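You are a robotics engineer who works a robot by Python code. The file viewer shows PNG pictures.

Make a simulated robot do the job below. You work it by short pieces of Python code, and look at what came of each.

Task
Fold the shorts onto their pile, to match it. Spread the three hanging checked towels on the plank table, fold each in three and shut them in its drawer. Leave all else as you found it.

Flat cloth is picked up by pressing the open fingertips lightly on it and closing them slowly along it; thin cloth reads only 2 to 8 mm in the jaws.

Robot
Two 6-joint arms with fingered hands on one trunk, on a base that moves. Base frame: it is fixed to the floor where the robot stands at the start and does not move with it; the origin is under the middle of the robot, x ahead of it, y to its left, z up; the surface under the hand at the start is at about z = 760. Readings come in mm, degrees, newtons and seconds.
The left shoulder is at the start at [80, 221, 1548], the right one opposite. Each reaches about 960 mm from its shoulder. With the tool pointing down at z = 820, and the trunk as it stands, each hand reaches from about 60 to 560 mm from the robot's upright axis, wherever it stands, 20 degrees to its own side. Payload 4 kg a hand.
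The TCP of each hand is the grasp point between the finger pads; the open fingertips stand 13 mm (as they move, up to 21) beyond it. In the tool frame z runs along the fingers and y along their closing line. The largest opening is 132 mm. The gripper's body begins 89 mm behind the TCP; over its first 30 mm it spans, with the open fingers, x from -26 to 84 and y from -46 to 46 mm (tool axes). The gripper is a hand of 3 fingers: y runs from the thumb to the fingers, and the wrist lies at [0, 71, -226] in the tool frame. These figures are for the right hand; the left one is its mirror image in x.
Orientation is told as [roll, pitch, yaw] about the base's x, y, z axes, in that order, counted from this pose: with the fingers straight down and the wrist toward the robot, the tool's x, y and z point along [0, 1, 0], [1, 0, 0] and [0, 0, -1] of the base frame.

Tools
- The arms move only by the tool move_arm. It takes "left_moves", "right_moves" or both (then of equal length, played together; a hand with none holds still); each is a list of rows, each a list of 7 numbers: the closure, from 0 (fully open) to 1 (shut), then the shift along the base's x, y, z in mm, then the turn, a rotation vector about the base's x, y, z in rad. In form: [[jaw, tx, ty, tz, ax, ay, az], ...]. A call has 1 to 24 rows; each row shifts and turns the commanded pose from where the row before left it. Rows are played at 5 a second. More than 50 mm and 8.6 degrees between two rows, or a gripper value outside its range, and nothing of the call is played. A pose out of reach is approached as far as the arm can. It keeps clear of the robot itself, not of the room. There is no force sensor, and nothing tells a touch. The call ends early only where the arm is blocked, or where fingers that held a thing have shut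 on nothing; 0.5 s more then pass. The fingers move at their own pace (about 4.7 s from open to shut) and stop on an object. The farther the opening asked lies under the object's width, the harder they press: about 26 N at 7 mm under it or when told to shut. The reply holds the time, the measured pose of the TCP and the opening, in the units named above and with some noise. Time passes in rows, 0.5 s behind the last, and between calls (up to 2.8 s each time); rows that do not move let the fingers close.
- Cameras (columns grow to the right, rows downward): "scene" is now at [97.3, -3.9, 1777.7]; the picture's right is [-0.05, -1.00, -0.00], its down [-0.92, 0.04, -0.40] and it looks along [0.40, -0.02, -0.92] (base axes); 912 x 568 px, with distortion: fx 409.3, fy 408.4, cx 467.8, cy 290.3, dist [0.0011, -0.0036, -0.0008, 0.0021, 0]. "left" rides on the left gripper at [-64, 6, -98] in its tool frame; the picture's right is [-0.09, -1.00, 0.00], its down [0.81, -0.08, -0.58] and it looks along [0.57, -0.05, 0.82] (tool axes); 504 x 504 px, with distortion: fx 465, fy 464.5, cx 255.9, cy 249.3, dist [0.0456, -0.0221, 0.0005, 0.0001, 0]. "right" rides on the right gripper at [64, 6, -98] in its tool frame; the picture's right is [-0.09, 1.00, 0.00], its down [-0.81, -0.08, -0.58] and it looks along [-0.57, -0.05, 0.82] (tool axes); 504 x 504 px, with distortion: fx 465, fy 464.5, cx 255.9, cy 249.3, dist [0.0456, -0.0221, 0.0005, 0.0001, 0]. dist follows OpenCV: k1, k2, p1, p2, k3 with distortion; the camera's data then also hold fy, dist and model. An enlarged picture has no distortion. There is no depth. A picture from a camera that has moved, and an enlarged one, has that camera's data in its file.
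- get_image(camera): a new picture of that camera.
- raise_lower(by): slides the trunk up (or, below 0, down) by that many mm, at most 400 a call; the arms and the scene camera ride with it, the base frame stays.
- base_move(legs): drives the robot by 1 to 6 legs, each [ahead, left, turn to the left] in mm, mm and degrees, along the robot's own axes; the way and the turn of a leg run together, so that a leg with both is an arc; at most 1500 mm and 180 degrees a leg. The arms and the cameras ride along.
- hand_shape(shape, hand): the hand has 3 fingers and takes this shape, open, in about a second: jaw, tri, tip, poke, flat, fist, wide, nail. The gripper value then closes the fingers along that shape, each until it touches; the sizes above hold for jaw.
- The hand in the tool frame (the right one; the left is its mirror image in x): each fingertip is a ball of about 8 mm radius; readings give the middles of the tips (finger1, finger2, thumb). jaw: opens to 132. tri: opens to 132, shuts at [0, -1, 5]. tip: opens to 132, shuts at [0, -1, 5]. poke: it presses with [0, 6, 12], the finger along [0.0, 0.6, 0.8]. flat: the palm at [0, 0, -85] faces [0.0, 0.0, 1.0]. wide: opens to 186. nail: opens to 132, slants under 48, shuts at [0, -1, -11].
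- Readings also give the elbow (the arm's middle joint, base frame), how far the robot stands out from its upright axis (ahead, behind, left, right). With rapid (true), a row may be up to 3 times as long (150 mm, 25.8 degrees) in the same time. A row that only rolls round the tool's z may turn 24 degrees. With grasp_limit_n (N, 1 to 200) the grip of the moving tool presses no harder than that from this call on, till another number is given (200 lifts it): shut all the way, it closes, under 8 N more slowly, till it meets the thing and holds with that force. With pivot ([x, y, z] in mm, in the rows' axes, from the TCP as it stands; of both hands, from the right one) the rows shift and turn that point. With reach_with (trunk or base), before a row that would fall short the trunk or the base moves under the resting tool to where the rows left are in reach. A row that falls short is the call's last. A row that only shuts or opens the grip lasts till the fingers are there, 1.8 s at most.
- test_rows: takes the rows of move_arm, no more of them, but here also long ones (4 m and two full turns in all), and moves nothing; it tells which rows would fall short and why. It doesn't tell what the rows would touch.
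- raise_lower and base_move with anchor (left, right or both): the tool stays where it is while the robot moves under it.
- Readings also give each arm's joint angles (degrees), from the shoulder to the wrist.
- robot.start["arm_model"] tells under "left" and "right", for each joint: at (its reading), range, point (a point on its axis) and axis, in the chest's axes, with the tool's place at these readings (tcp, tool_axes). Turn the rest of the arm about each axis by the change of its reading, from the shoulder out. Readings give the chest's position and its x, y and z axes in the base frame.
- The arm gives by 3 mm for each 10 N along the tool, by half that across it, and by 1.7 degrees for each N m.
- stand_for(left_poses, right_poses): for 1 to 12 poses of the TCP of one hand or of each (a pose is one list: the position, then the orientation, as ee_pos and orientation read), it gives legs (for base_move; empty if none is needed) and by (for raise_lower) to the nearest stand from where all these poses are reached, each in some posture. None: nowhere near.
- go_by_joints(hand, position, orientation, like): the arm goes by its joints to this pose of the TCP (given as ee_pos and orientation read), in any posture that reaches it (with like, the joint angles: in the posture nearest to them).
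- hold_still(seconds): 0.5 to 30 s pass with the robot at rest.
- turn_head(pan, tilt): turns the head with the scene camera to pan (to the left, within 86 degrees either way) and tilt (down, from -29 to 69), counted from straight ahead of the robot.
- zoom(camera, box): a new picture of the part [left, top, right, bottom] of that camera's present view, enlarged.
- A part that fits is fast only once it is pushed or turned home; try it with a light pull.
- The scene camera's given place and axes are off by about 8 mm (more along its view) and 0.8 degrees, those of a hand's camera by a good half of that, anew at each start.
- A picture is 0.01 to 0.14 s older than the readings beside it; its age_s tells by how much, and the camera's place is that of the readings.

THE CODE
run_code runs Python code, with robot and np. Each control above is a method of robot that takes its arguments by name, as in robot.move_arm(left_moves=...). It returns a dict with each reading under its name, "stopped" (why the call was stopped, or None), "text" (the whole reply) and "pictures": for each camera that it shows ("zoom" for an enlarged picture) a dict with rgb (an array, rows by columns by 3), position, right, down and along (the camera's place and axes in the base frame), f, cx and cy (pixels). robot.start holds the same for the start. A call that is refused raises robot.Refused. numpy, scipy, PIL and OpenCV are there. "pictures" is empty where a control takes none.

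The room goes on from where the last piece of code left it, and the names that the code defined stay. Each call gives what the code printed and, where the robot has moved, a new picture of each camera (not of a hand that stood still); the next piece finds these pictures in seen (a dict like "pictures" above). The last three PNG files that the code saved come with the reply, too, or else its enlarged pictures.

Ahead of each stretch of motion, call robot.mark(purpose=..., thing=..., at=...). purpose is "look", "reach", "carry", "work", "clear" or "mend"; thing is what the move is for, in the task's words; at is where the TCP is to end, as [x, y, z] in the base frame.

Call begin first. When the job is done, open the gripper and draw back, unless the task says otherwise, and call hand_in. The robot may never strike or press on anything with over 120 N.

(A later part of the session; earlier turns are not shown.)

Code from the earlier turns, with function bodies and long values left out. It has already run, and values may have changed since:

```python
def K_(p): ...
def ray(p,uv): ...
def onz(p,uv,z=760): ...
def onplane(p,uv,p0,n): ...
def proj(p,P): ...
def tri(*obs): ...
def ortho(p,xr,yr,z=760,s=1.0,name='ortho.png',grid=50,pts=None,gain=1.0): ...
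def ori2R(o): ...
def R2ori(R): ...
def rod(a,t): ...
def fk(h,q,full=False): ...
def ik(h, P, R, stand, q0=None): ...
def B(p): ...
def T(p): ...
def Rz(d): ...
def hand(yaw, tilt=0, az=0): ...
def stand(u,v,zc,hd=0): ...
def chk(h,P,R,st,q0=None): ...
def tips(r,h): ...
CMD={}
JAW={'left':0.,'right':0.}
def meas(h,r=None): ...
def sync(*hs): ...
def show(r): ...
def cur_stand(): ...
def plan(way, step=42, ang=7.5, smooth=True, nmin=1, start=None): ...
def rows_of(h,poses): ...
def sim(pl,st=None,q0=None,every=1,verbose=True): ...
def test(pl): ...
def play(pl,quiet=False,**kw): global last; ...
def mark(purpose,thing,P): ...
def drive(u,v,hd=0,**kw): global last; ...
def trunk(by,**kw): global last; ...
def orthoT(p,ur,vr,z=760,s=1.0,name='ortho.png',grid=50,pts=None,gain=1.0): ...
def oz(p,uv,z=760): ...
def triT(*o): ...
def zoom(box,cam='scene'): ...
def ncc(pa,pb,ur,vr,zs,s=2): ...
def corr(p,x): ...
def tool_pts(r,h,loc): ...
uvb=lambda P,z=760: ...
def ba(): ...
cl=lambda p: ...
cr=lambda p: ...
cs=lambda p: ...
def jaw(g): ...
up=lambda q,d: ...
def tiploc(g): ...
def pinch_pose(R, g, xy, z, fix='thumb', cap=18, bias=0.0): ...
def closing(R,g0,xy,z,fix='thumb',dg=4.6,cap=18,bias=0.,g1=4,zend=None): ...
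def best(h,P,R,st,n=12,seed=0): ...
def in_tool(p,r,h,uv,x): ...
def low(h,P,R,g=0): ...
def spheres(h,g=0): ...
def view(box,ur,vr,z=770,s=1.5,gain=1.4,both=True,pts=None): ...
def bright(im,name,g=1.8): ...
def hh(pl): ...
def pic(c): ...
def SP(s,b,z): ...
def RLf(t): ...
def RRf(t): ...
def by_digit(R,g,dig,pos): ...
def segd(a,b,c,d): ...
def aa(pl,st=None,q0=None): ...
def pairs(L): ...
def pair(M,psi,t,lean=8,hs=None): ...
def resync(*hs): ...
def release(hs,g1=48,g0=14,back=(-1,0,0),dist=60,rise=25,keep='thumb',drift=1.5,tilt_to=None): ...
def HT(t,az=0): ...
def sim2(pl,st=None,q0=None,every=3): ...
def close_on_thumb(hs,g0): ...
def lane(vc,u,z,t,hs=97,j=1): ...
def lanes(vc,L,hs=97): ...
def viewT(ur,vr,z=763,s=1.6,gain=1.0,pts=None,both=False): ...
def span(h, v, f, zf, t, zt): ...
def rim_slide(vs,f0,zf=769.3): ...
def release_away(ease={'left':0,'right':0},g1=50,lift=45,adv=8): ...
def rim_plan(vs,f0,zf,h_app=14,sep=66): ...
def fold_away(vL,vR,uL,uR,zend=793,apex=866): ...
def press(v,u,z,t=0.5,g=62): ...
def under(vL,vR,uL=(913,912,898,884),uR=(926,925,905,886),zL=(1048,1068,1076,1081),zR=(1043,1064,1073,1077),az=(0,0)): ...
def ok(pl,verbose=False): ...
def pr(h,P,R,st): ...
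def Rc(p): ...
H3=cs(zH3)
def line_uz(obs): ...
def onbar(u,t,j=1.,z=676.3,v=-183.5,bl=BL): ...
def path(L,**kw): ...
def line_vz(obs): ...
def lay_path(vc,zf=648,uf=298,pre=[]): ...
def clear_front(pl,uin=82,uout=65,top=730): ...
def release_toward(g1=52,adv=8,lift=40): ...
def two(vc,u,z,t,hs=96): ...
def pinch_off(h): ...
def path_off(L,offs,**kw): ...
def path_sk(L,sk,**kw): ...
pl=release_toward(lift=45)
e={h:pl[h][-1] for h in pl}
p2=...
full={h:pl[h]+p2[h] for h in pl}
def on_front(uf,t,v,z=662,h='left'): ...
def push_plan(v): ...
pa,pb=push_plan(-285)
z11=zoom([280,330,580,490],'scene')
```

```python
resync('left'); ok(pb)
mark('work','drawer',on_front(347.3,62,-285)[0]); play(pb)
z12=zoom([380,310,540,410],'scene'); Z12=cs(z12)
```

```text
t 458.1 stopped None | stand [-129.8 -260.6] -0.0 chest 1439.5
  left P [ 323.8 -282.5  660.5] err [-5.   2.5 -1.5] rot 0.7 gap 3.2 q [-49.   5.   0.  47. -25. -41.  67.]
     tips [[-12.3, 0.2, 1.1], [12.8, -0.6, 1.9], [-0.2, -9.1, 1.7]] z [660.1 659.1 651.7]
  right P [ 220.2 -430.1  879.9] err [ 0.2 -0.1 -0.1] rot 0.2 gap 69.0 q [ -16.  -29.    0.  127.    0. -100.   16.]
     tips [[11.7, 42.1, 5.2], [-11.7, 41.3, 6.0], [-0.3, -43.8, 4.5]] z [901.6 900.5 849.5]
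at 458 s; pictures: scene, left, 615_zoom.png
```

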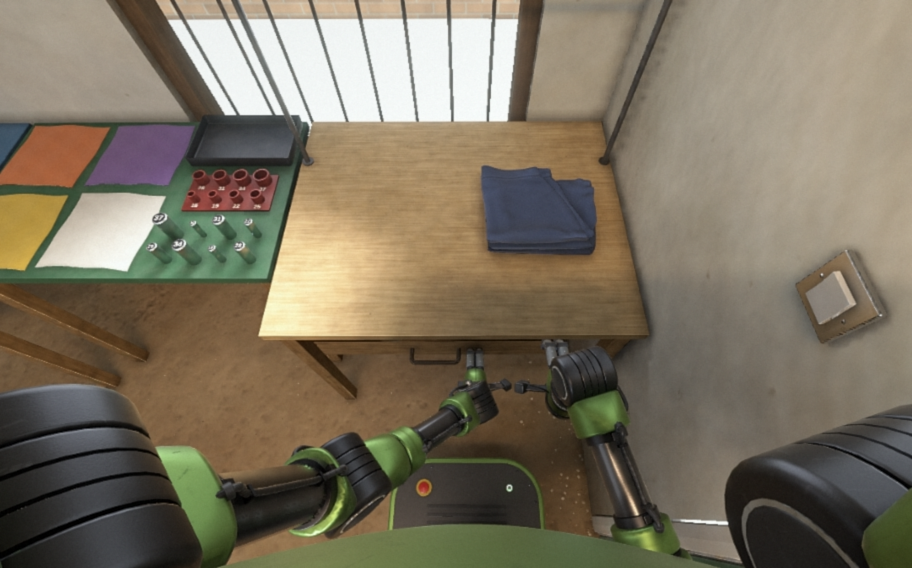

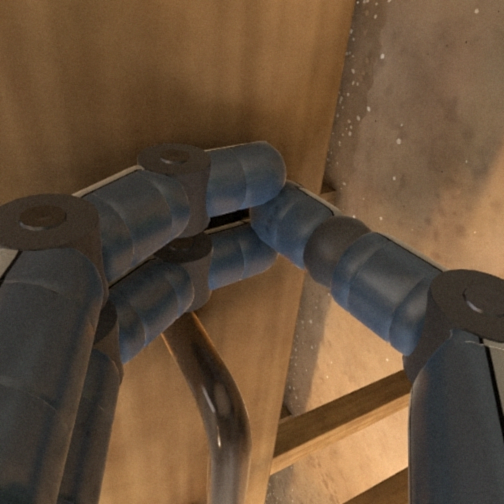

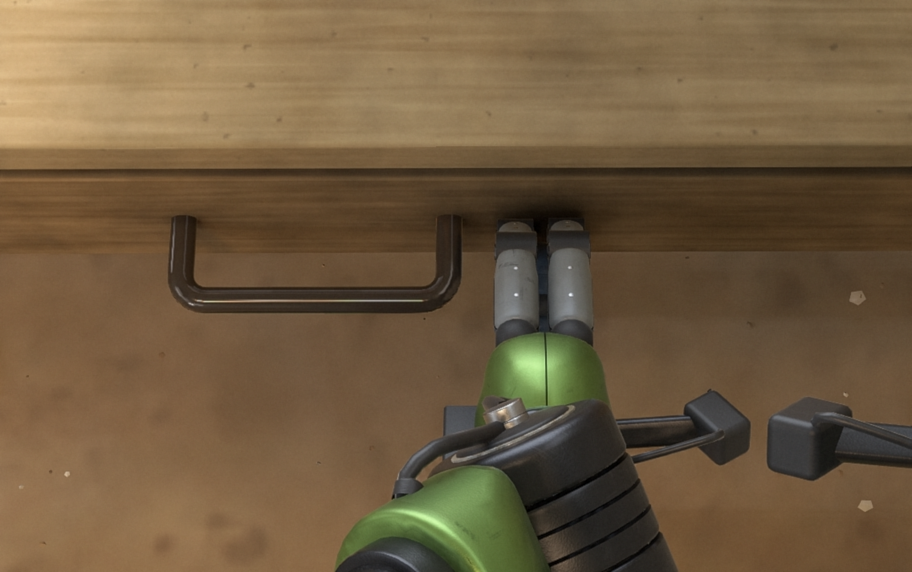

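```python
ub=oz(Z12,(315,300),676.3)[0]; rim=oz(Z12,(315,168),733.4)[0]; print(ub,rim)
ref=oz(H3,(420,279),676.3)[0]-oz(H3,(420,174),733.4)[0]; rem=ref-(ub-rim); print('shut: bar-rim',ref,'left to go',rem)
P,R=CMD['left']; d=rem+2.0
pl={'left':[(P+[d*k,0,0],R,1.) for k in(.35,.62,.84,1.)]}; ok(pl); play(pl)
z12=zoom([380,310,540,410],'scene'); Z12=cs(z12)
```

```text
295.3965943552041 336.01045746483953
shut: bar-rim -28.084655615429654 left to go 12.529207494205764
t 459.3 stopped None | stand [-129.9 -260.6] -0.0 chest 1439.6
  left P [ 336.8 -282.5  660.6] err [-6.6  2.5 -1.4] rot 0.6 gap 2.5 q [-48.   7.   0.  45. -25. -40.  65.]
     tips [[-12.3, -1.5, 0.7], [11.8, -1.1, 0.3], [0.3, -8.8, 2.8]] z [658.9 659.5 651.5]
  right P [ 219.8 -430.2  880. ] err [-0.2 -0.2  0. ] rot 0.2 gap 69.0 q [ -16.  -29.    0.  127.    0. -100.   16.]
     tips [[11.7, 42.1, 5.2], [-11.7, 41.3, 6.0], [-0.3, -43.8, 4.5]] z [901.7 900.6 849.6]
at 459 s; pictures: scene, left, 619_zoom.png
```

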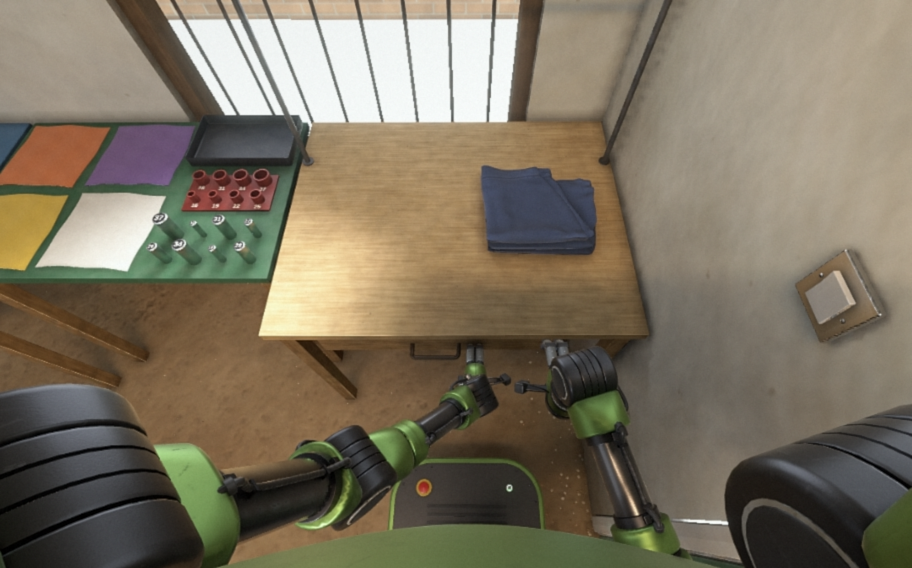

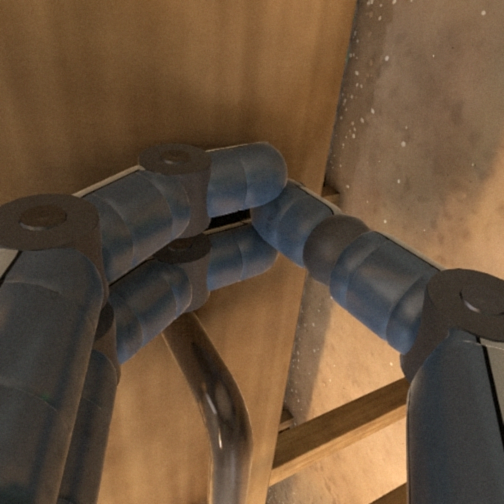

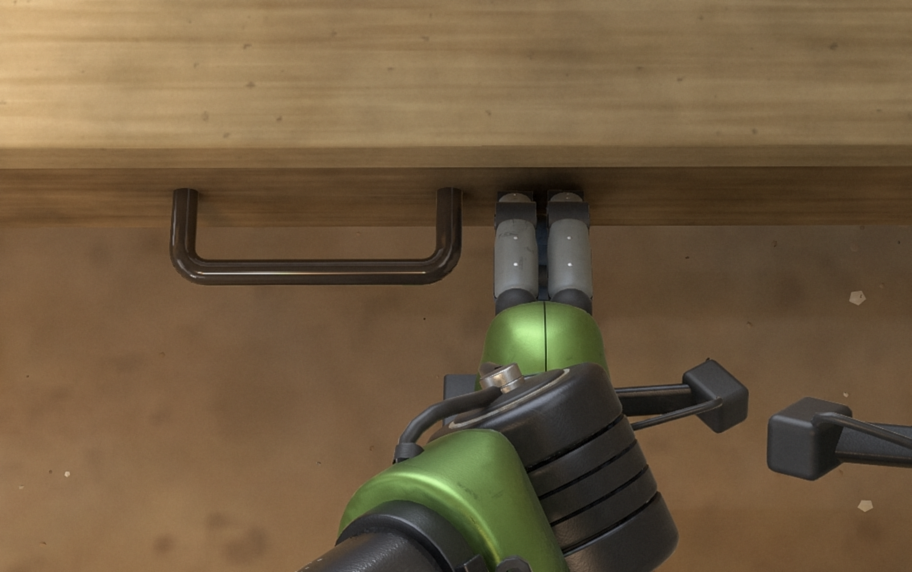

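```python
ub=oz(Z12,(315,272),676.3)[0]; rim=oz(Z12,(315,168),733.4)[0]; print(ub,rim,'left to go',ref-(ub-rim))
assert abs(ref-(ub-rim))<1.5
P,R=CMD['left']
pl=plan({'left':[(P+[-22,0,2],R,1.),(P+[-75,12,35],HT(57),jaw(14)),((215,-205,790),HT(46),jaw(45)),((215,-130,875),HT(38),jaw(69))]},step=24)
print(len(pl['left']),hh({'left':pl['left'],'right':[(CMD['right'][0],CMD['right'][1],JAW['right'])]*len(pl['left'])}),clear_front(pl,uin=365,uout=347)); ok(pl)
mark('clear','drawer',pl['left'][-1][0]); play(pl)
z12=zoom([380,310,540,410],'scene'); Z12=cs(z12)
z13=zoom([450,150,630,262],'scene')
```

```text
308.12401612370843 335.70518255414544 left to go -0.5034891849926453
14 61 (15, 26)
t 462.7 stopped None | stand [-129.8 -260.6] -0.0 chest 1439.5
  left P [ 214.9 -129.6  875.5] err [-0.1  0.4  0.5] rot 0.4 gap 68.2 q [-26. -28.   0. 126.   1. -99.  26.]
     tips [[-12.6, 42.0, 4.9], [12.3, 42.8, 5.0], [0.3, -44.0, 4.3]] z [897.7 898.  844.9]
  right P [ 220.5 -429.7  879.8] err [ 0.5  0.3 -0.2] rot 0.2 gap 69.0 q [ -16.  -29.    0.  127.    0. -100.   16.]
     tips [[11.7, 42.1, 5.2], [-11.7, 41.3, 6.0], [-0.3, -43.8, 4.5]] z [901.5 900.4 849.4]
at 463 s; pictures: scene, left, 623_zoom.png, 624_zoom.png
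```

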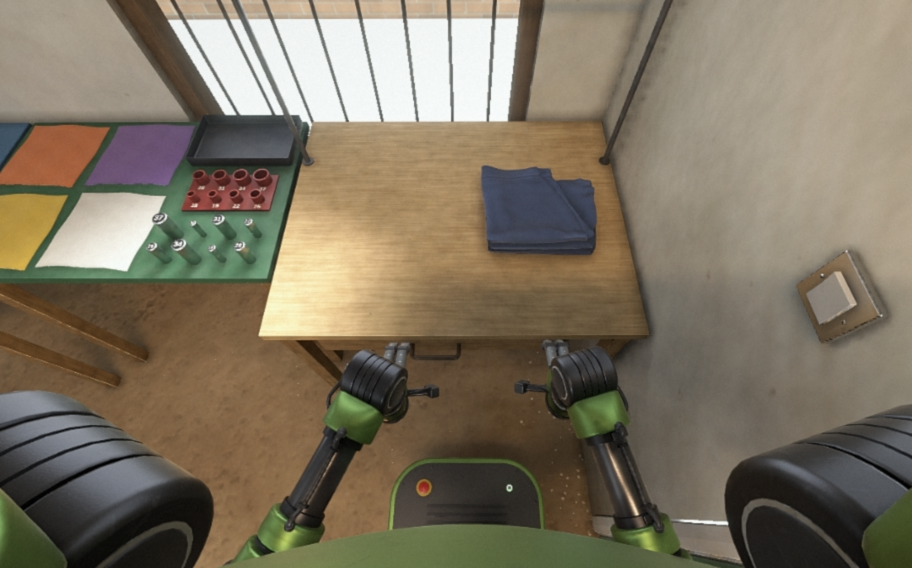

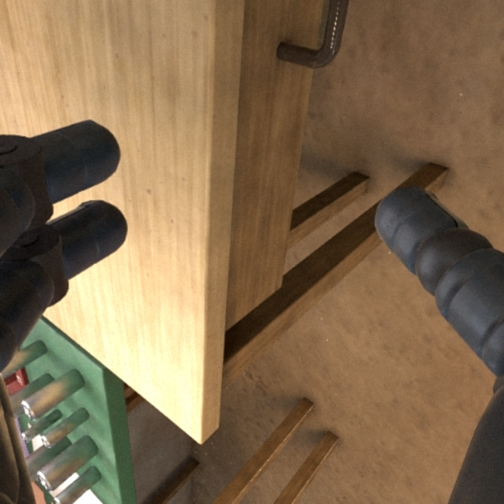

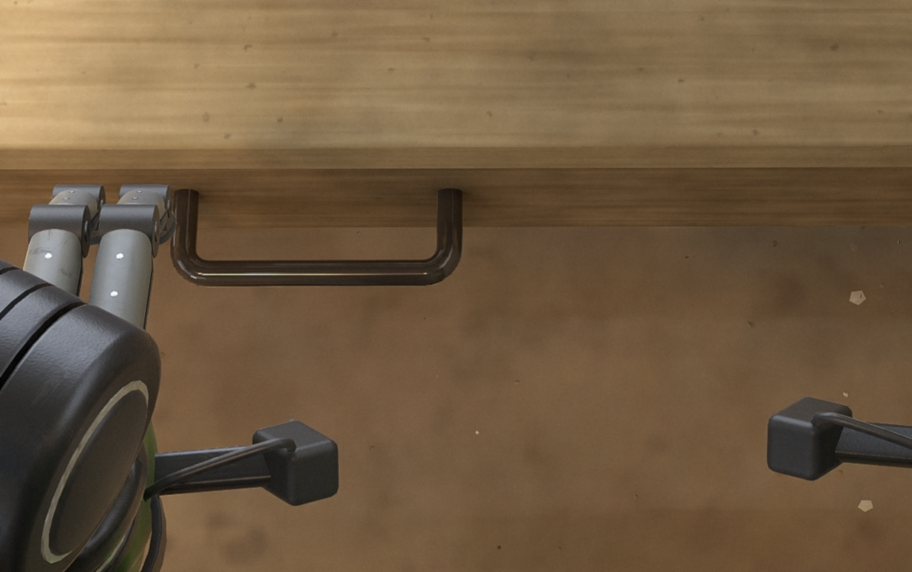

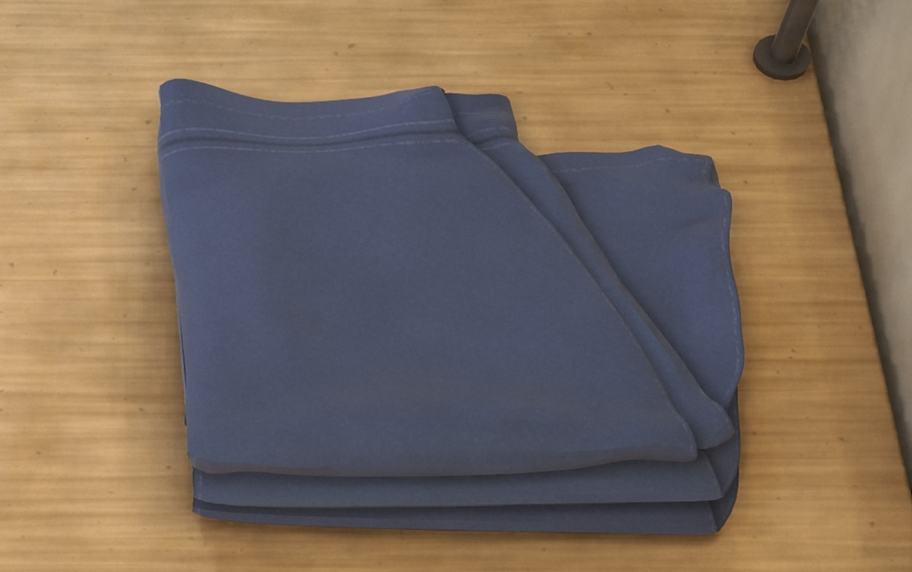

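Request:
hand_in()

```text
Handed in.
```

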